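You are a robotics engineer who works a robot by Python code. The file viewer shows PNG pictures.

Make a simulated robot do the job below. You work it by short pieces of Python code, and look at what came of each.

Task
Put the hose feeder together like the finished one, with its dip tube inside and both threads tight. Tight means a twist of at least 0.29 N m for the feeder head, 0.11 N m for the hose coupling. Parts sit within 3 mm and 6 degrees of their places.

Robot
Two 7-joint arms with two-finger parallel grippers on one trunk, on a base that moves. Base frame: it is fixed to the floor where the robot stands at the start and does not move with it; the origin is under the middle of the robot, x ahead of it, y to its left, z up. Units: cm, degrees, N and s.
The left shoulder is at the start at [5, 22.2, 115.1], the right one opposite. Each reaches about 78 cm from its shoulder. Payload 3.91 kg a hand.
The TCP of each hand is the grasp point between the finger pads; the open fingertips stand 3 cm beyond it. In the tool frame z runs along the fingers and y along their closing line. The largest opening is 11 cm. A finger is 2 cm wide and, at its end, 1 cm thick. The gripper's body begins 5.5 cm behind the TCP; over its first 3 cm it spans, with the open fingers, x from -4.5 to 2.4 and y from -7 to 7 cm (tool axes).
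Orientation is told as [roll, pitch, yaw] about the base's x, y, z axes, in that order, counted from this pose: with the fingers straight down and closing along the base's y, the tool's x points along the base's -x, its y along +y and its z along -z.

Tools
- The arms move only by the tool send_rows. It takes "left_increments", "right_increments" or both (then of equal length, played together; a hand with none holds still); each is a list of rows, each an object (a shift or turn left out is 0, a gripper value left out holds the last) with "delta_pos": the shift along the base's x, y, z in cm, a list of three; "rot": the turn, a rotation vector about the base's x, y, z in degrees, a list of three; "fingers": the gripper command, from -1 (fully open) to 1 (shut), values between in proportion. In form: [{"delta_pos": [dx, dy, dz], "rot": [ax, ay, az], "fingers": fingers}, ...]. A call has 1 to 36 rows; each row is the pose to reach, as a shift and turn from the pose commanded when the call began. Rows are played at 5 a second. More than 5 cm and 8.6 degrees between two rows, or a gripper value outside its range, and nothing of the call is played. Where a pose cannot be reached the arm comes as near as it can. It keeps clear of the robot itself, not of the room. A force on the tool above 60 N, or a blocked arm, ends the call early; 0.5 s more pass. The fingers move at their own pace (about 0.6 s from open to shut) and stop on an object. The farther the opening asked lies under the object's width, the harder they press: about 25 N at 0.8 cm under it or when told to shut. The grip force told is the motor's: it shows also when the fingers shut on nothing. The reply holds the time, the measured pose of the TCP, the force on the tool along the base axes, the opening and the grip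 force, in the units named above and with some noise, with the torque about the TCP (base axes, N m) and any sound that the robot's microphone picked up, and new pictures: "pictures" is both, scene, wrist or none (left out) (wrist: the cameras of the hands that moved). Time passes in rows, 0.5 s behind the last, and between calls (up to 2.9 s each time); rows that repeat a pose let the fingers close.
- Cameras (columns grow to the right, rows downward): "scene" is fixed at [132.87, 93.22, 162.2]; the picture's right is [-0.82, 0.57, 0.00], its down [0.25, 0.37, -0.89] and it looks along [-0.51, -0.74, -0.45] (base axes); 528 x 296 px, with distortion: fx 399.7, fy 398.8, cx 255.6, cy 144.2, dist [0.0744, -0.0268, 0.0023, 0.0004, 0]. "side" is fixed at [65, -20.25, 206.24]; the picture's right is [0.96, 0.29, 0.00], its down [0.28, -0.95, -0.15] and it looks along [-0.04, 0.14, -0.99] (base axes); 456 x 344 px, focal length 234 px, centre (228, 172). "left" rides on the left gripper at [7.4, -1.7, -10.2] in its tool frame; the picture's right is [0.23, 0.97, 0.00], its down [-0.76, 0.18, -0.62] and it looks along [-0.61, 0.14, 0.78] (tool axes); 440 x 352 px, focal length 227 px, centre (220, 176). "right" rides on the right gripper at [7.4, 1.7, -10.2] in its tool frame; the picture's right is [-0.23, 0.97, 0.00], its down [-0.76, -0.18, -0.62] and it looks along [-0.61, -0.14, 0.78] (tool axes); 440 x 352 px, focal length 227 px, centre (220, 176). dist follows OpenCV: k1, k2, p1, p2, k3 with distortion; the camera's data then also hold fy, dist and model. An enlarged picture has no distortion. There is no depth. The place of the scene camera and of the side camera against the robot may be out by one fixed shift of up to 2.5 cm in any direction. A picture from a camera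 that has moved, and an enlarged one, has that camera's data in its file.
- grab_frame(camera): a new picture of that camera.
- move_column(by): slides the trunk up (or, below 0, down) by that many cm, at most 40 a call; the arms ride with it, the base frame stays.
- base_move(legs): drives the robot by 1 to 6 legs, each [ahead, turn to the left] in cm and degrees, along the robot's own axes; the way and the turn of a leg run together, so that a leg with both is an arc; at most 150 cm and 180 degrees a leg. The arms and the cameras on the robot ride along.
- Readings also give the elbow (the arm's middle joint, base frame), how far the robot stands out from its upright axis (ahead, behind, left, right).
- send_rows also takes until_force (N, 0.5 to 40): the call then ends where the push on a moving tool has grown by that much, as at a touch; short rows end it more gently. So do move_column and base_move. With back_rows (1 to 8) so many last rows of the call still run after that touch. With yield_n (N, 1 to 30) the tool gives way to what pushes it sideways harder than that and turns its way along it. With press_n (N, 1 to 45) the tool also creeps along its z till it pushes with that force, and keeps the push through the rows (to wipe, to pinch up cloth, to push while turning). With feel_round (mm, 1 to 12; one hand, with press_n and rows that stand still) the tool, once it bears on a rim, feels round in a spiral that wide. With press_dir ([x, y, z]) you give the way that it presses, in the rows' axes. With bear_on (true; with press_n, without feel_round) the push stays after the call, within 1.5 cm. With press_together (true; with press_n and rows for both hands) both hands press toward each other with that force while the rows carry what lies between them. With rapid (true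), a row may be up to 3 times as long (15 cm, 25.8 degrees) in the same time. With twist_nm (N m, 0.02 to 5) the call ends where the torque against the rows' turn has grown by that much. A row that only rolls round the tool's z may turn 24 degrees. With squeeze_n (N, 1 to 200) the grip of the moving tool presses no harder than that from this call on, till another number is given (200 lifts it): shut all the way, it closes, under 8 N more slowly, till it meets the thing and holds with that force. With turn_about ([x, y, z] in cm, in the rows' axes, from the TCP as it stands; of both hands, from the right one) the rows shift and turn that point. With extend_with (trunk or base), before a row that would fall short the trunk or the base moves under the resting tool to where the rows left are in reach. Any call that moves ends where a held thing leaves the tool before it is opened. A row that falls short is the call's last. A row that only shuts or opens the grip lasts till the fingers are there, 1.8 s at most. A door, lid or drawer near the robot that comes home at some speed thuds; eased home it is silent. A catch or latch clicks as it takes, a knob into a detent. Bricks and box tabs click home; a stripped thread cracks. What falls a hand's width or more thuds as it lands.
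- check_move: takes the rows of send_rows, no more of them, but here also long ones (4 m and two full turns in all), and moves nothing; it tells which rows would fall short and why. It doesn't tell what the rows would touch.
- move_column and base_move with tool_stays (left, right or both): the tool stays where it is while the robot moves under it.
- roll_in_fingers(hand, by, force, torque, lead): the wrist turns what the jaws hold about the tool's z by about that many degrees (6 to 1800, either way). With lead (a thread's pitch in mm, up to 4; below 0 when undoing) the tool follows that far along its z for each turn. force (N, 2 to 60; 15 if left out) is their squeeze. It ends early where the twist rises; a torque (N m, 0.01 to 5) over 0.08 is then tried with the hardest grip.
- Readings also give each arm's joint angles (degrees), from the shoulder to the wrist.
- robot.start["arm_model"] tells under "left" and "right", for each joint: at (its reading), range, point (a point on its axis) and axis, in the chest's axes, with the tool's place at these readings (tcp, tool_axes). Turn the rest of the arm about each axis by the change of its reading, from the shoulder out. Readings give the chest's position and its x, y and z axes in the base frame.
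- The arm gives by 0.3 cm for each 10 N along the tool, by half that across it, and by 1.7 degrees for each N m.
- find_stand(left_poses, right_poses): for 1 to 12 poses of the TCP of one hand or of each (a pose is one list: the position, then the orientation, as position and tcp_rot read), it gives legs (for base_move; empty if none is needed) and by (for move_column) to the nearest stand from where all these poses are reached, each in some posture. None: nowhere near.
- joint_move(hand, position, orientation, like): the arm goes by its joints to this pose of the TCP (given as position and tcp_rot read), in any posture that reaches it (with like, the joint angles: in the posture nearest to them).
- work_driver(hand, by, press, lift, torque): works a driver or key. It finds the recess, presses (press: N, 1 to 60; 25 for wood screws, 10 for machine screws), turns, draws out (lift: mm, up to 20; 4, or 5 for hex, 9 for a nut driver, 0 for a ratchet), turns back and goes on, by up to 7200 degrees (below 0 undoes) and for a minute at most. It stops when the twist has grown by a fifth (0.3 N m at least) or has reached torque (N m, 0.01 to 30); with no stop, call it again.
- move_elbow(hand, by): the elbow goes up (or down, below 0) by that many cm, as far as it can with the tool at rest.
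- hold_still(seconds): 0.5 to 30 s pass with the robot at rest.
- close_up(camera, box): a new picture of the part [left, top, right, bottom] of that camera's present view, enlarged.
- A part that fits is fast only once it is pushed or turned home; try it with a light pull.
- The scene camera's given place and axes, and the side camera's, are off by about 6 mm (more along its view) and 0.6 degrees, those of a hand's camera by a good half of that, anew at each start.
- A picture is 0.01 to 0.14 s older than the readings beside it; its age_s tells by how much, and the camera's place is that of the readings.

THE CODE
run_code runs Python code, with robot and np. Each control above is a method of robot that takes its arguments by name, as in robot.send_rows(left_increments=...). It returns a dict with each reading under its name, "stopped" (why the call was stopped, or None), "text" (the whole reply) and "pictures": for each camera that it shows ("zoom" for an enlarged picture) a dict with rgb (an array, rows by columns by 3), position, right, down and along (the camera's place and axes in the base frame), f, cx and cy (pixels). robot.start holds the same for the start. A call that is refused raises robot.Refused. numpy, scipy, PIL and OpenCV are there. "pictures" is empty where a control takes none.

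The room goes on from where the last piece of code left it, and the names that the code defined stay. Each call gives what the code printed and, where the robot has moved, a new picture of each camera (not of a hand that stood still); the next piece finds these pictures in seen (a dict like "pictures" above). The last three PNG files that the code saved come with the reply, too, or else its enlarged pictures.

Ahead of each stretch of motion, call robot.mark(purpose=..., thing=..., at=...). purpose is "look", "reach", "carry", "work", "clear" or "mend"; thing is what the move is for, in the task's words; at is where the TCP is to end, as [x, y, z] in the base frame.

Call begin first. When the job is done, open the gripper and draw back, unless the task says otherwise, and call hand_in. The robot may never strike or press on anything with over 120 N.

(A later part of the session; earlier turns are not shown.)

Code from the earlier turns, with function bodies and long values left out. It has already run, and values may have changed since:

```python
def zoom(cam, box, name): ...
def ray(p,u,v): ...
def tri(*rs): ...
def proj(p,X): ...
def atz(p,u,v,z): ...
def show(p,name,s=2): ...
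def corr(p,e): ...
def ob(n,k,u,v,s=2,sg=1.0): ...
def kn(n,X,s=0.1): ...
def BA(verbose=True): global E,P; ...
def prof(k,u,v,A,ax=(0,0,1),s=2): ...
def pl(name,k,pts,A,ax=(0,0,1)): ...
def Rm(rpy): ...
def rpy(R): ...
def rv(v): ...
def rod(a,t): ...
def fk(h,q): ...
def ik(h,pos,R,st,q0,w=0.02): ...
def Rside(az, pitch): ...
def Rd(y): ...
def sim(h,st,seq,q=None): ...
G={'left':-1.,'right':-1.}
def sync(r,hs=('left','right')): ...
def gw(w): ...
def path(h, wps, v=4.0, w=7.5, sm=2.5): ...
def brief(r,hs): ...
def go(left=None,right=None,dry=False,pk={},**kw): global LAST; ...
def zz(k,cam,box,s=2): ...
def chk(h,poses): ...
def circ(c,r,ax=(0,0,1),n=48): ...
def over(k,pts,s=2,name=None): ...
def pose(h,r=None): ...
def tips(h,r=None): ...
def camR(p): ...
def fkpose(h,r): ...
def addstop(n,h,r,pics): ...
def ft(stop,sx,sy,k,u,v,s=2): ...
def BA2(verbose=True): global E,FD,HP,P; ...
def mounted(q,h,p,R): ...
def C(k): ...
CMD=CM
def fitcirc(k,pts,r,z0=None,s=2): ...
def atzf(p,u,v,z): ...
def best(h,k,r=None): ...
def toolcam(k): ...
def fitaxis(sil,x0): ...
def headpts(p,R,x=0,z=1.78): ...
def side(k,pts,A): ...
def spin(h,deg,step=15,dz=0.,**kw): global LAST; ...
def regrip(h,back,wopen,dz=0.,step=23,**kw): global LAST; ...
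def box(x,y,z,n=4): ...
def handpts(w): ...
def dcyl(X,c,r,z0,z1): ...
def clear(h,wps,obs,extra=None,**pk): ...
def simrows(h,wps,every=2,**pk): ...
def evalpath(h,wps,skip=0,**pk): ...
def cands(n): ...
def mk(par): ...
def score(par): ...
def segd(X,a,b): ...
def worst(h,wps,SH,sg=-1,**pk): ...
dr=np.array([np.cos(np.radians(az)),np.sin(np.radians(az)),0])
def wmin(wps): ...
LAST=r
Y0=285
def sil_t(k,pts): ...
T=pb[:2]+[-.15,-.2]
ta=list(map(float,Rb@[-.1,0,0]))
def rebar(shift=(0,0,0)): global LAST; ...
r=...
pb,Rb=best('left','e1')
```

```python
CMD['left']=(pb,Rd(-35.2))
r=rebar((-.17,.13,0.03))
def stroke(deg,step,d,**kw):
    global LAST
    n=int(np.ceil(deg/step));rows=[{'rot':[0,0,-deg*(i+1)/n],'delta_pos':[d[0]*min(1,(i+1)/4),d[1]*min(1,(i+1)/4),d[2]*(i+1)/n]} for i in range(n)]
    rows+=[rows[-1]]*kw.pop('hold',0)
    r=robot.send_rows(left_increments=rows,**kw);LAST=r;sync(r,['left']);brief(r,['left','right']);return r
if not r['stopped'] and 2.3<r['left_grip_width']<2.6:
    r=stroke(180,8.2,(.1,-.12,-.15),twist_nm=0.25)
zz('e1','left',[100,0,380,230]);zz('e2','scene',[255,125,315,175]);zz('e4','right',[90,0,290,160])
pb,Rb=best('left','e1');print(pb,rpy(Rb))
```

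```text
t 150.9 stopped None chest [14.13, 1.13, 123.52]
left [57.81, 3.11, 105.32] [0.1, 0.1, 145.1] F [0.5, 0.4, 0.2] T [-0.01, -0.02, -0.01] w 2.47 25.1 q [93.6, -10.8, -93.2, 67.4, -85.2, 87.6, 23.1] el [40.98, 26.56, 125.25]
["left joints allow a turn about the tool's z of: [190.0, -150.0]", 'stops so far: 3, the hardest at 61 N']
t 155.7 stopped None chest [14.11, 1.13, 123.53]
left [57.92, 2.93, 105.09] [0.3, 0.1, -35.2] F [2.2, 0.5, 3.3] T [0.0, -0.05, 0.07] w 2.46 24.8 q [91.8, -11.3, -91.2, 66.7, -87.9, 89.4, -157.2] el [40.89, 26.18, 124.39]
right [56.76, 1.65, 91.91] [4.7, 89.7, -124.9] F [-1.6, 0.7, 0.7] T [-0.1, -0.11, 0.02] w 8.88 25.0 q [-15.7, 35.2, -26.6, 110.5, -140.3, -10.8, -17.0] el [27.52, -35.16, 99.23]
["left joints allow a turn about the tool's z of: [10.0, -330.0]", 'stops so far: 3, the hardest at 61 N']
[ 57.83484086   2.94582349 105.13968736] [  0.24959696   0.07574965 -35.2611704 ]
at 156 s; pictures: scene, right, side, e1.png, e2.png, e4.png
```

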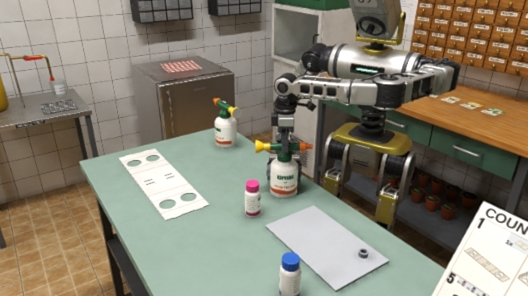

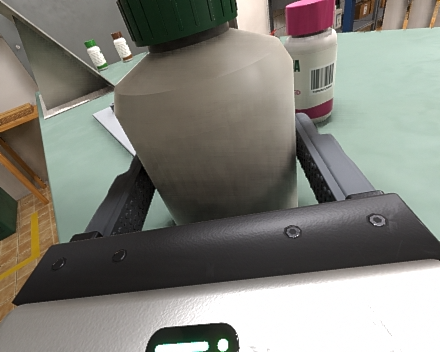

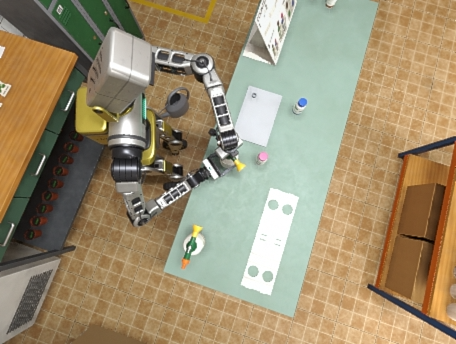

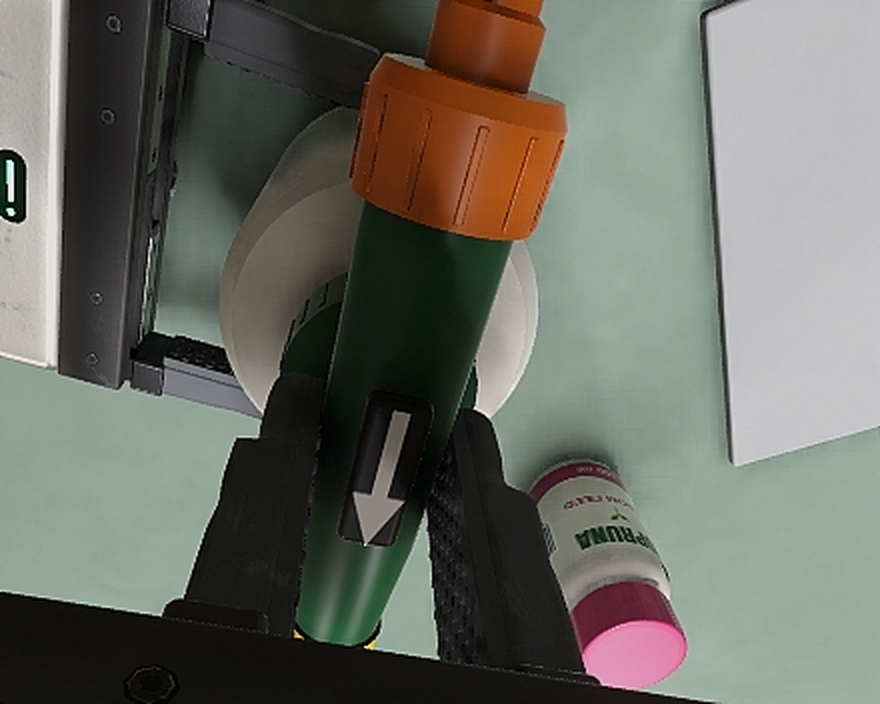

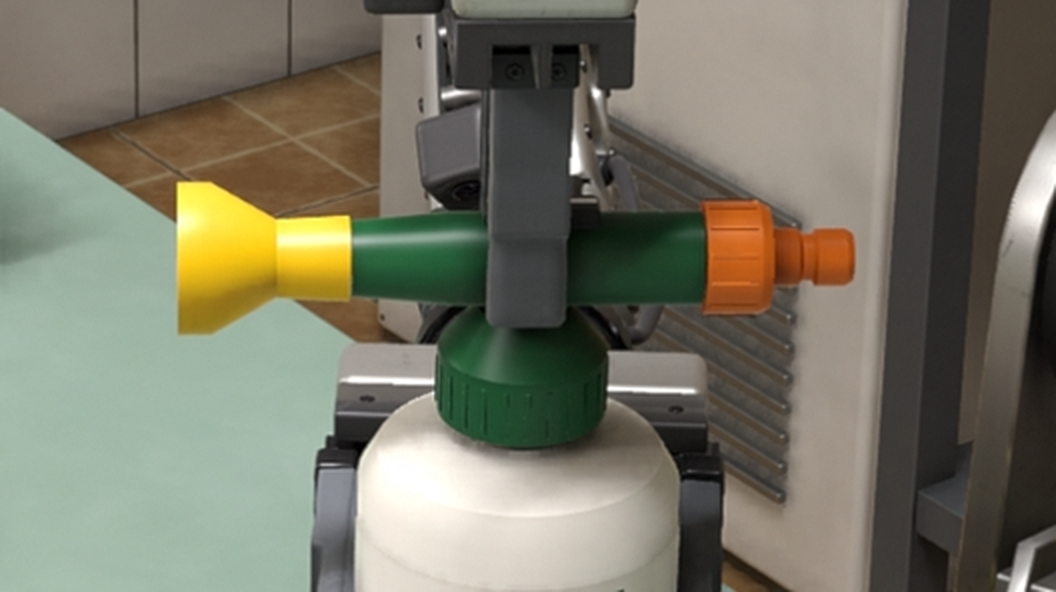

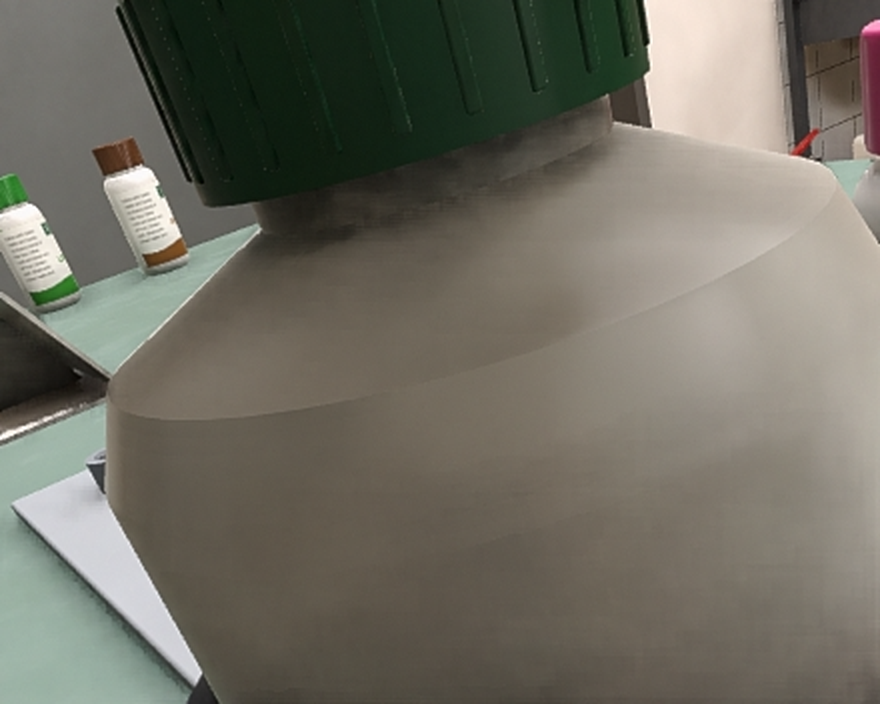

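```python
CMD['left']=(pb,Rd(-35.2))
r=rebar((-.03,.1,0.03))
if not r['stopped'] and 2.3<r['left_grip_width']<2.6:
    r=stroke(175,5,(.06,-.1,-.14),twist_nm=0.3)
zz('e1','left',[100,0,380,230]);zz('e2','scene',[255,125,315,175]);zz('e4','right',[90,0,290,160])
pb,Rb=best('left','e1');print(pb,rpy(Rb))
```

```text
t 159.8 stopped None chest [14.12, 1.13, 123.53]
left [57.66, 3.25, 105.1] [0.1, 0.2, 144.9] F [-1.4, -2.0, 1.9] T [-0.05, 0.04, -0.04] w 2.47 24.8 q [95.3, -10.8, -95.8, 67.6, -82.6, 85.5, 22.9] el [40.7, 26.68, 125.89]
["left joints allow a turn about the tool's z of: [190.0, -150.0]", 'stops so far: 3, the hardest at 61 N']
t 162.5 stopped stopped in row 11 (left hand): the torque grew by the amount asked; the commanded pose is now the measured one chest [14.13, 1.13, 123.53]
left [57.94, 3.07, 105.11] [0.1, 0.1, 96.5] F [-0.6, 1.2, -0.5] T [0.0, -0.01, -0.27] w 2.47 24.9 q [94.3, -11.2, -94.5, 66.8, -83.9, 86.8, -25.9] el [40.73, 26.34, 125.44]
right [56.78, 1.54, 91.92] [-71.6, 89.5, 158.7] F [-0.1, -0.7, -0.6] T [0.03, 0.01, 0.23] w 8.88 25.0 q [-15.8, 35.2, -26.6, 110.4, -140.1, -11.1, -16.8] el [27.44, -35.09, 99.21]
["left joints allow a turn about the tool's z of: [140.0, -200.0]", 'stops so far: 3, the hardest at 61 N', 'stopped in row 11 (left hand): the torque grew by the amount asked; the commanded pose is now the measured one']
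[ 57.88907703   3.15177002 105.11903883] [ 0.08548892  0.10429374 96.42596513]
at 162 s; pictures: scene, right, left, side, e1.png, e2.png, e4.png
```

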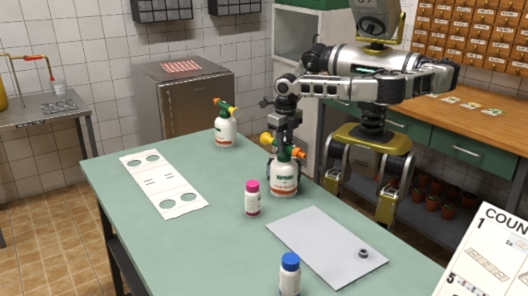

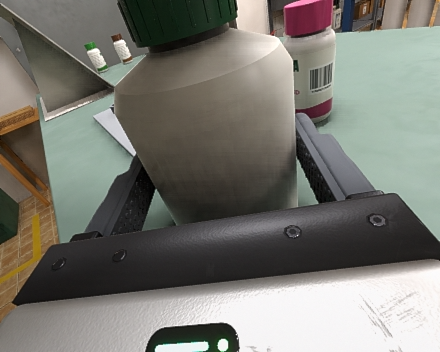

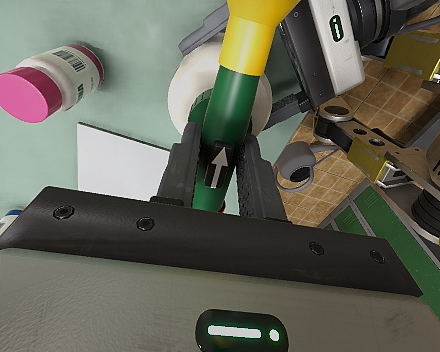

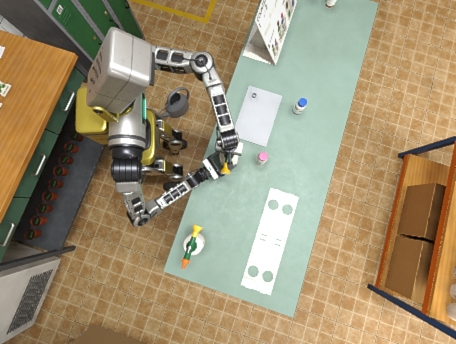

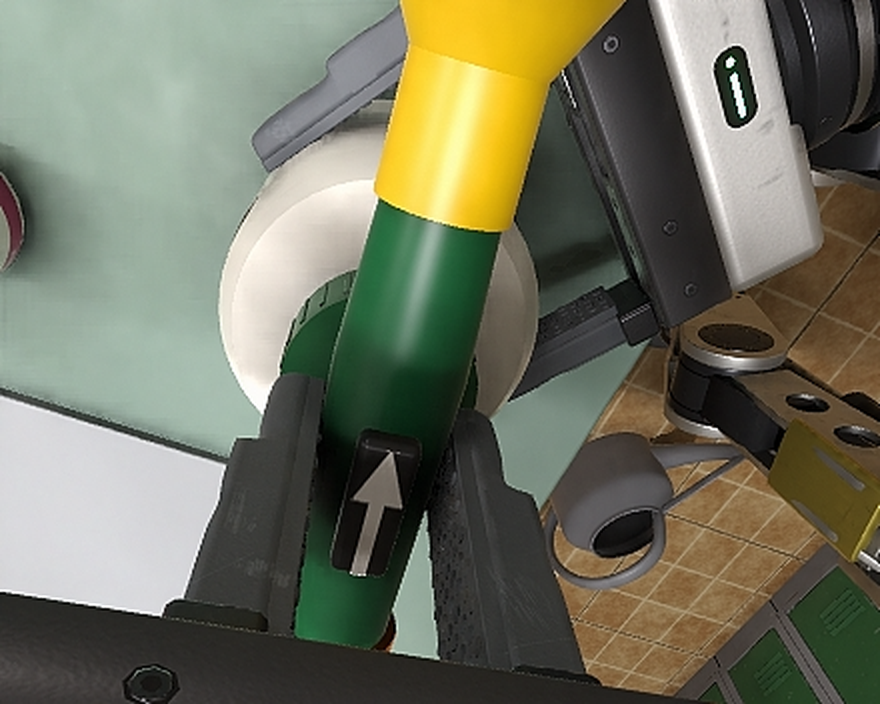

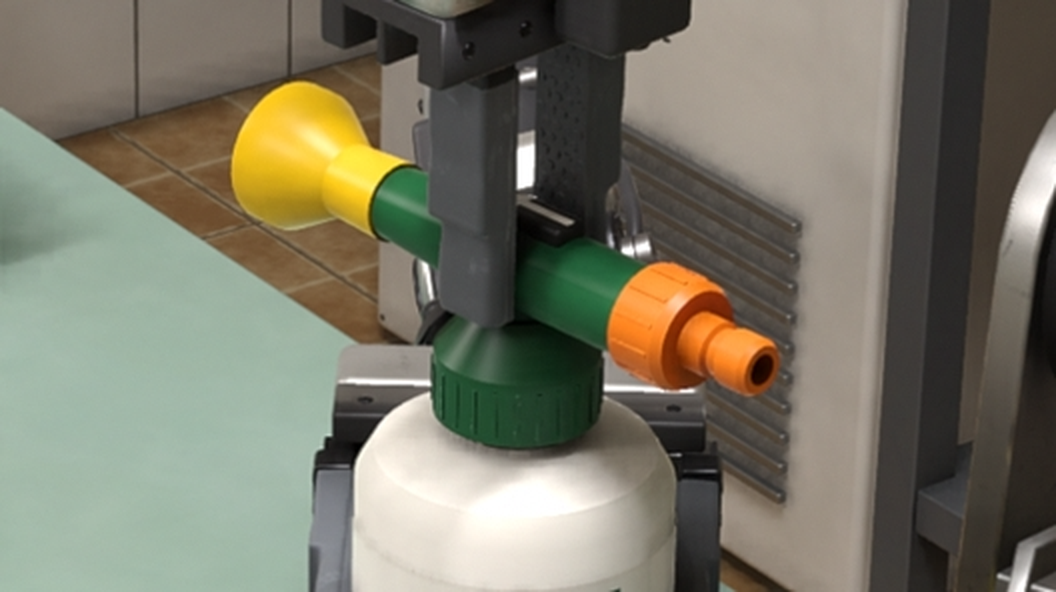

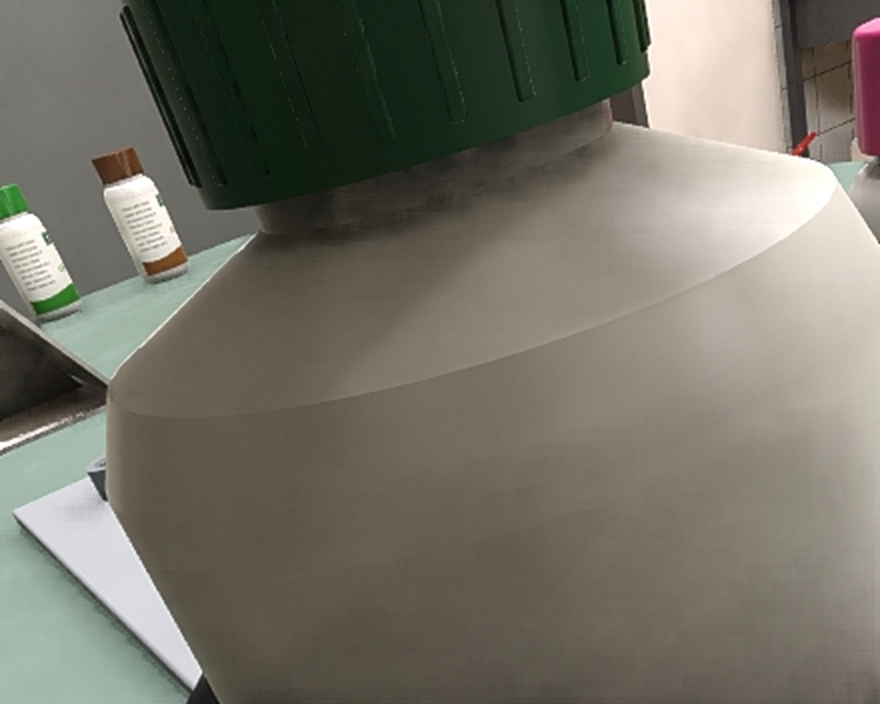

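```python
r=stroke(7,1.5,(0,0,0),hold=1,twist_nm=0.9)
for i in range(3):
    tq=(r['left_torque'][2]-r['right_torque'][2])/2;print('twist',tq)
    if tq>=0.39 or r['stopped'] or 'heard' in r['text']: break
    r=stroke(3,1.5,(0,0,0),hold=1,twist_nm=0.3)
zz('e1','left',[100,0,380,230]);zz('e2','scene',[250,125,320,200]);zz('e4','right',[90,0,290,160])
```

```text
t 164.5 stopped None chest [14.12, 1.13, 123.53]
left [57.97, 3.12, 105.1] [0.0, 0.3, 91.3] F [1.2, -2.2, 0.5] T [-0.03, -0.04, 0.64] w 2.53 25.0 q [94.1, -10.9, -94.3, 67.1, -84.2, 86.6, -30.9] el [40.81, 26.68, 125.44]
right [56.83, 1.53, 91.91] [-25.3, 89.8, -156.7] F [-1.6, 1.6, 1.8] T [-0.13, -0.1, -0.61] w 8.88 24.6 q [-17.0, 32.8, -24.8, 110.7, -140.5, -10.1, -18.5] el [26.56, -34.2, 98.73]
["left joints allow a turn about the tool's z of: [140.0, -200.0]", 'stops so far: 3, the hardest at 61 N']
twist 0.625
at 165 s; pictures: scene, right, left, side, e1.png, e2.png, e4.png
```

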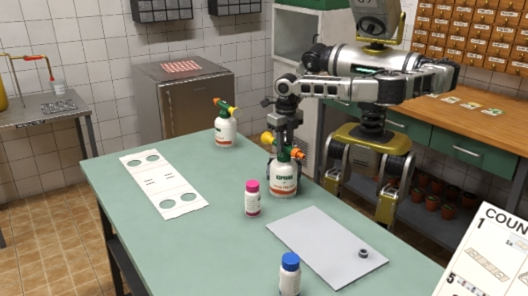

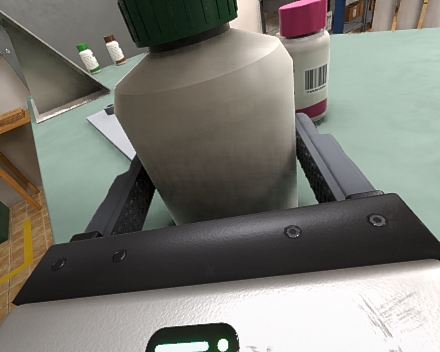

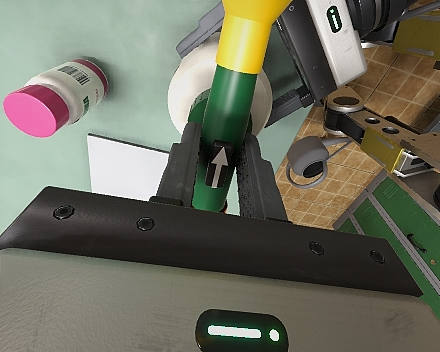

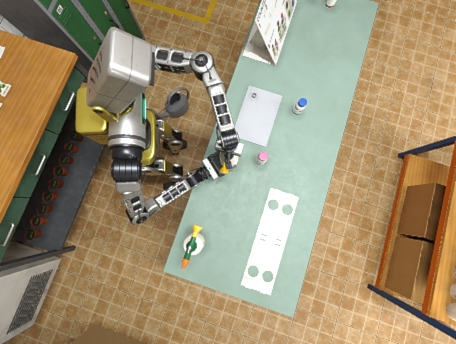

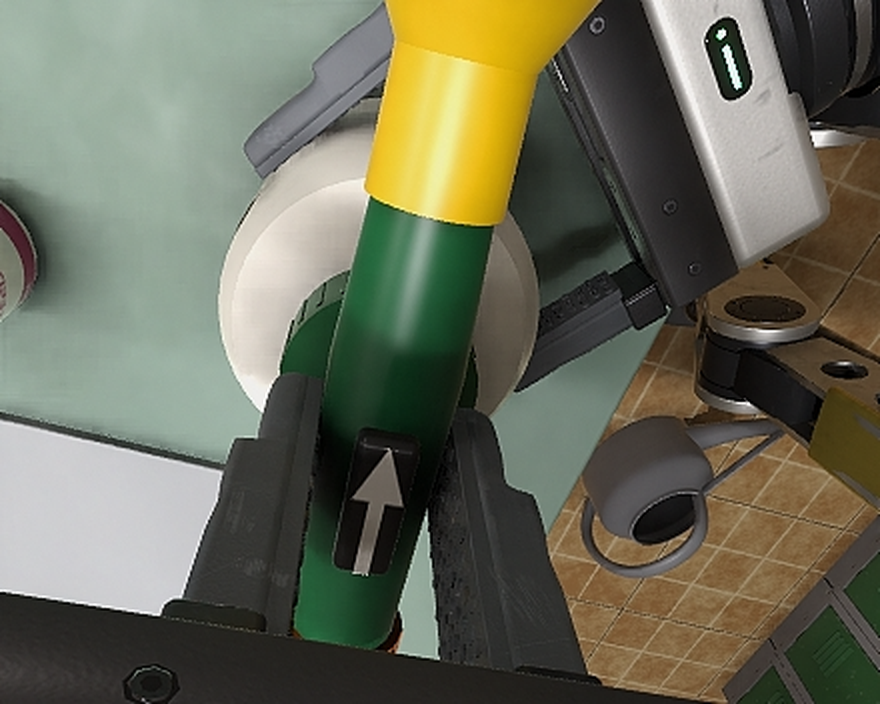

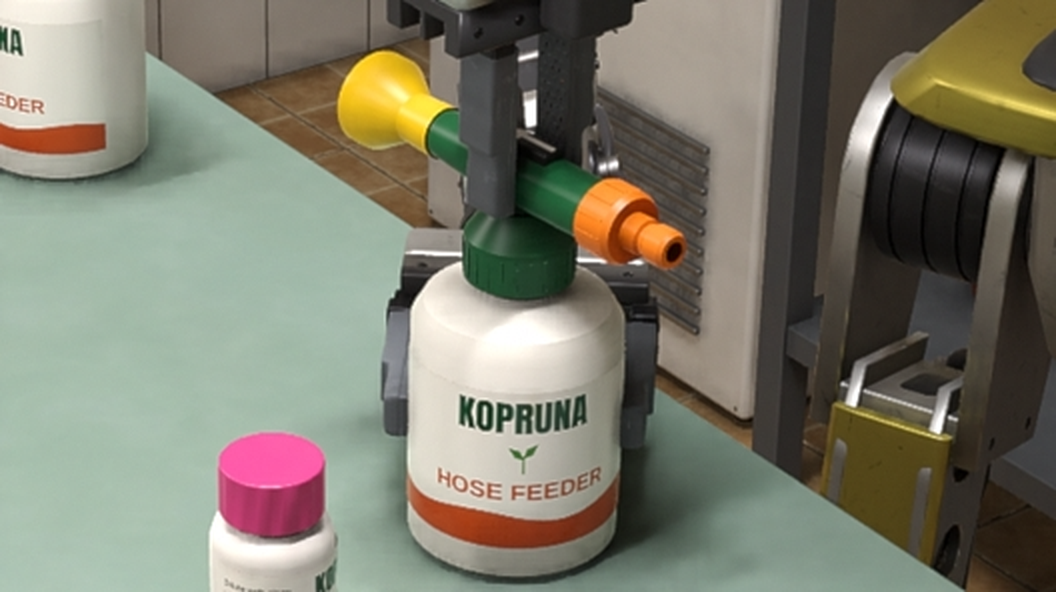

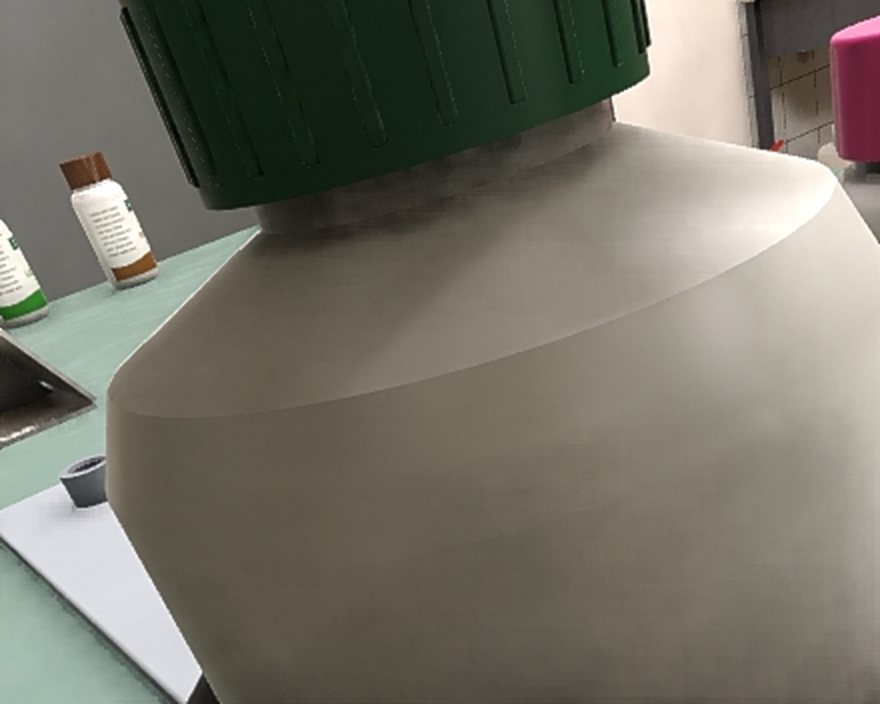

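```python
p=CMD['left'][0]
Lw=[dict(g=gw(6),n=1),dict(n=2),dict(p=p+[0,0,6],n=2.5),dict(p=[53,15,115],g=-1)]
c=go(Lw,dry=True,pk=dict(sm=2))
if 'every' in c['text']:
    robot.mark(purpose='clear',thing='feeder head',at=[53,15,115])
    r=go(Lw,pk=dict(sm=2));sync(r,['right']);brief(r,['right'])
    p=CMD['right'][0]
    Rw=[dict(g=-1,n=1),dict(n=2),dict(p=p-9*dr+[0,0,1],v=2)]
    c=go(None,Rw,dry=True,pk=dict(sm=1.5))
    if 'every' in c['text'] and not r['stopped']:
        robot.mark(purpose='clear',thing='bottle of the hose feeder',at=list(map(float,Rw[-1]['p'])))
        r=go(None,Rw,pk=dict(sm=1.5))
zz('f1','scene',[250,125,320,200]);zz('f2','side',[200,128,260,188]);zz('f3','scene',[195,90,255,150])
```

```text
11 rows
every row is in reach
t 167.7 stopped None chest [14.12, 1.13, 123.52]
left [52.67, 15.02, 114.98] [-0.3, 0.2, 90.2] F [0.0, 0.1, 0.6] T [0.02, 0.03, -0.04] w 10.96 0.1 q [103.2, 14.0, -86.2, 91.8, -77.1, 96.2, -30.9] el [36.5, 38.5, 130.16]
["left joints allow a turn about the tool's z of: [140.0, -240.0]", 'stops so far: 3, the hardest at 61 N']
t 167.7 stopped None chest [14.12, 1.13, 123.52]
right [56.81, 1.54, 91.91] [-53.0, 89.6, 177.0] F [0.2, 0.7, 0.0] T [-0.03, -0.01, 0.0] w 8.88 24.9 q [-16.1, 34.5, -26.0, 110.5, -140.2, -10.7, -17.3] el [26.94, -35.04, 98.99]
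["left joints allow a turn about the tool's z of: [140.0, -240.0]", 'stops so far: 3, the hardest at 61 N']
9 rows
every row is in reach
t 170.2 stopped None chest [14.13, 1.13, 123.52]
right [50.84, -5.35, 93.02] [-51.3, 89.7, 178.4] F [-0.8, 0.0, -0.5] T [-0.01, -0.01, 0.0] w 10.94 0.1 q [-35.3, 46.4, -19.4, 119.7, -138.1, -22.3, -17.1] el [23.83, -41.54, 105.17]
["right joints allow a turn about the tool's z of: [210.0, -170.0]", 'stops so far: 3, the hardest at 61 N']
at 170 s; pictures: scene, right, left, side, f1.png, f2.png, f3.png
```

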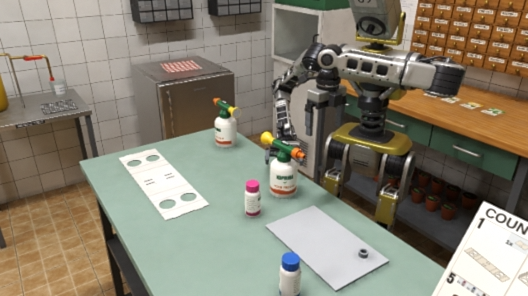

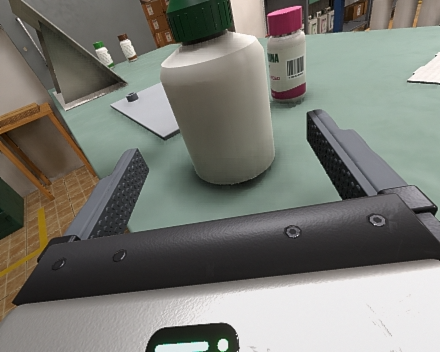

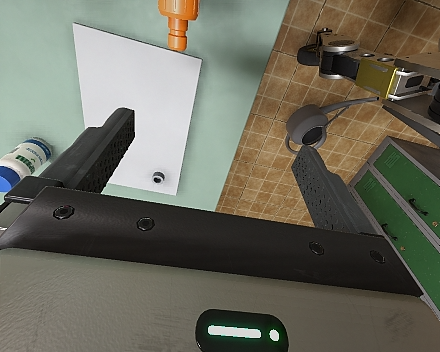

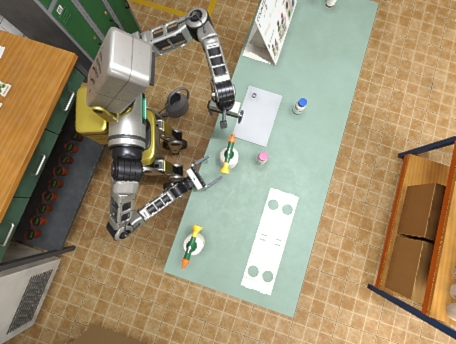

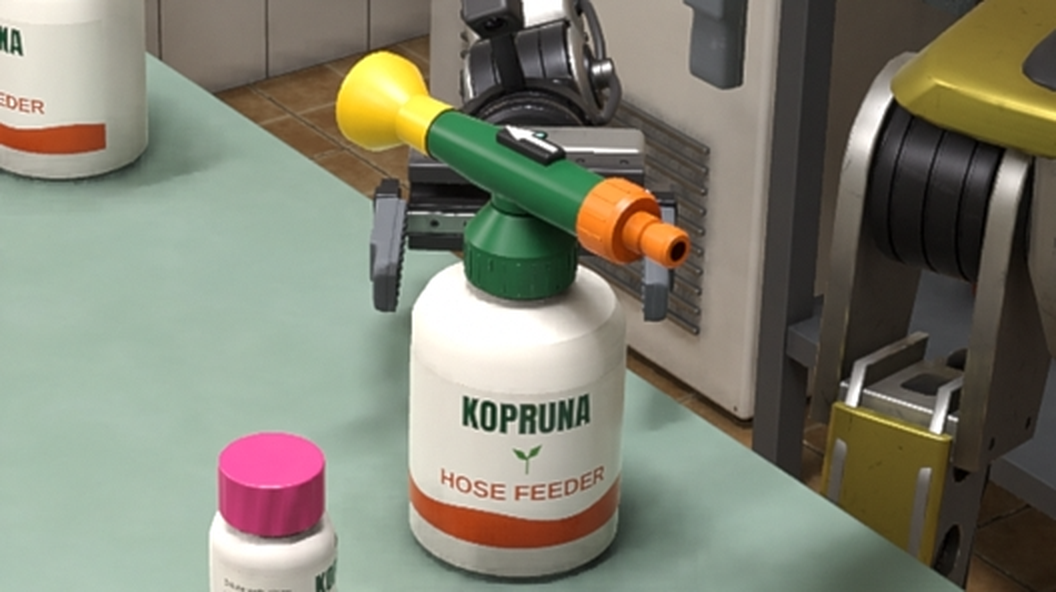

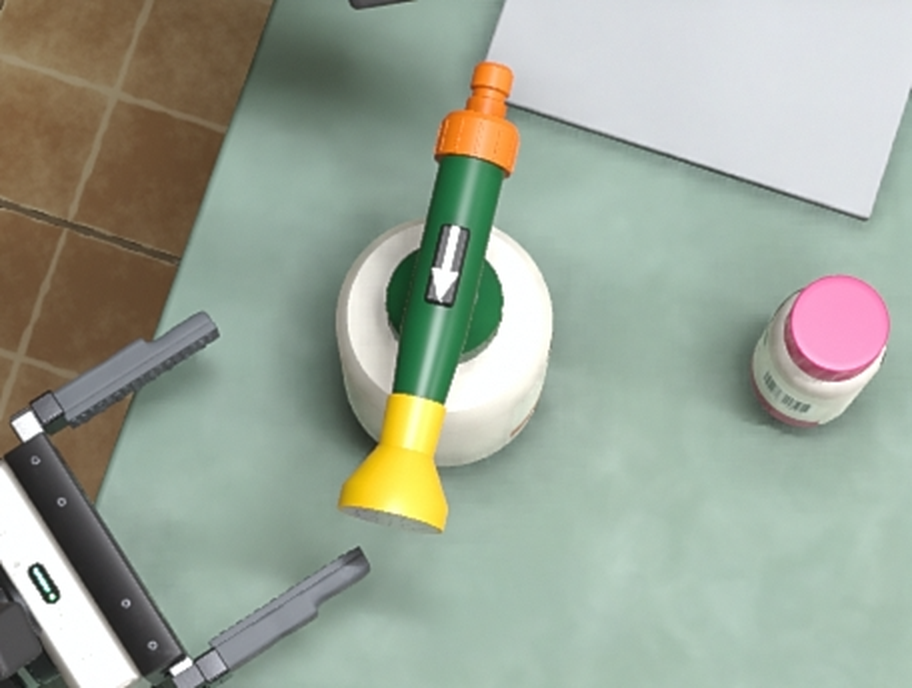

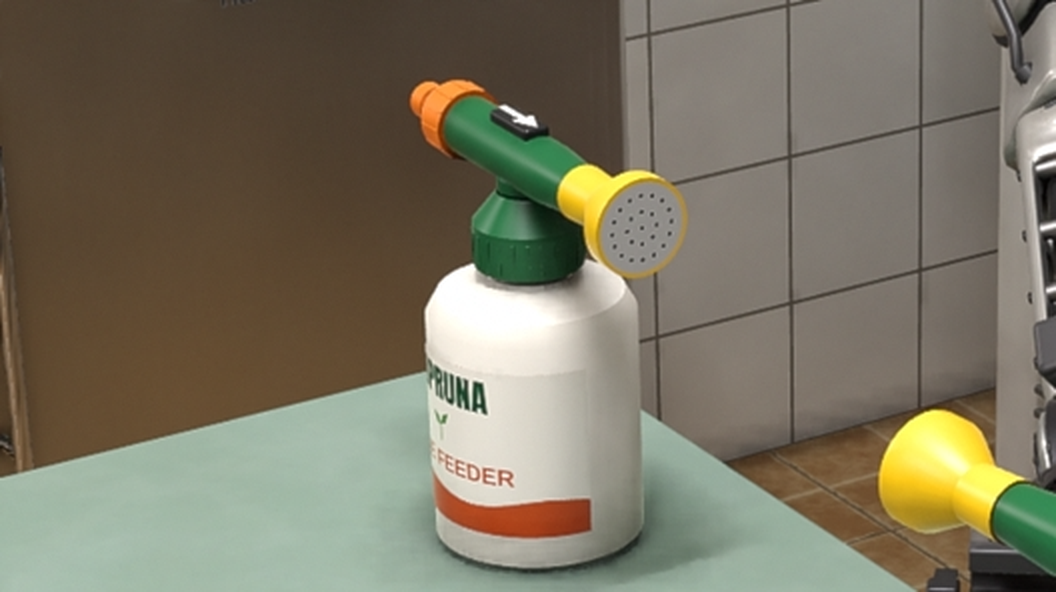

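```python
a,_=tri(ray(C('f1'),506/2,127/2),ray(C('f2'),440/2,304/2));print('arrow tip',a,'finished',np.round(P['farrow'],2))
z=a[2]-1.7
L1=np.linalg.norm(atz(C('f2'),393/2,519/2,z)-atz(C('f2'),495/2,65/2,z))
L0=np.linalg.norm(atz(C('e'),376/2,73/2,103.05)-atz(C('e'),240/2,490/2,103.05))
print('overall length',L1,L0)
print('coupling end',tri(ray(C('f1'),678/2,249/2),ray(C('f2'),495/2,65/2)))
print('pink',tri(ray(C('f1'),272/2,459/2),ray(C('f2'),840/2,323/2)))
```

```text
arrow tip [ 58.04   1.86 104.71] finished [ 54.24 -39.72 104.78]
overall length 18.54834224398504 18.610604503884343
coupling end (array([ 57.28,  11.98, 103.17]), [0.05, 0.05])
pink (array([73.58,  7.51, 97.06]), [0.01, 0.01])
at 170 s; pictures: none, as the robot has not moved
```

Request:
hand_in()

```text
Handed in.
```

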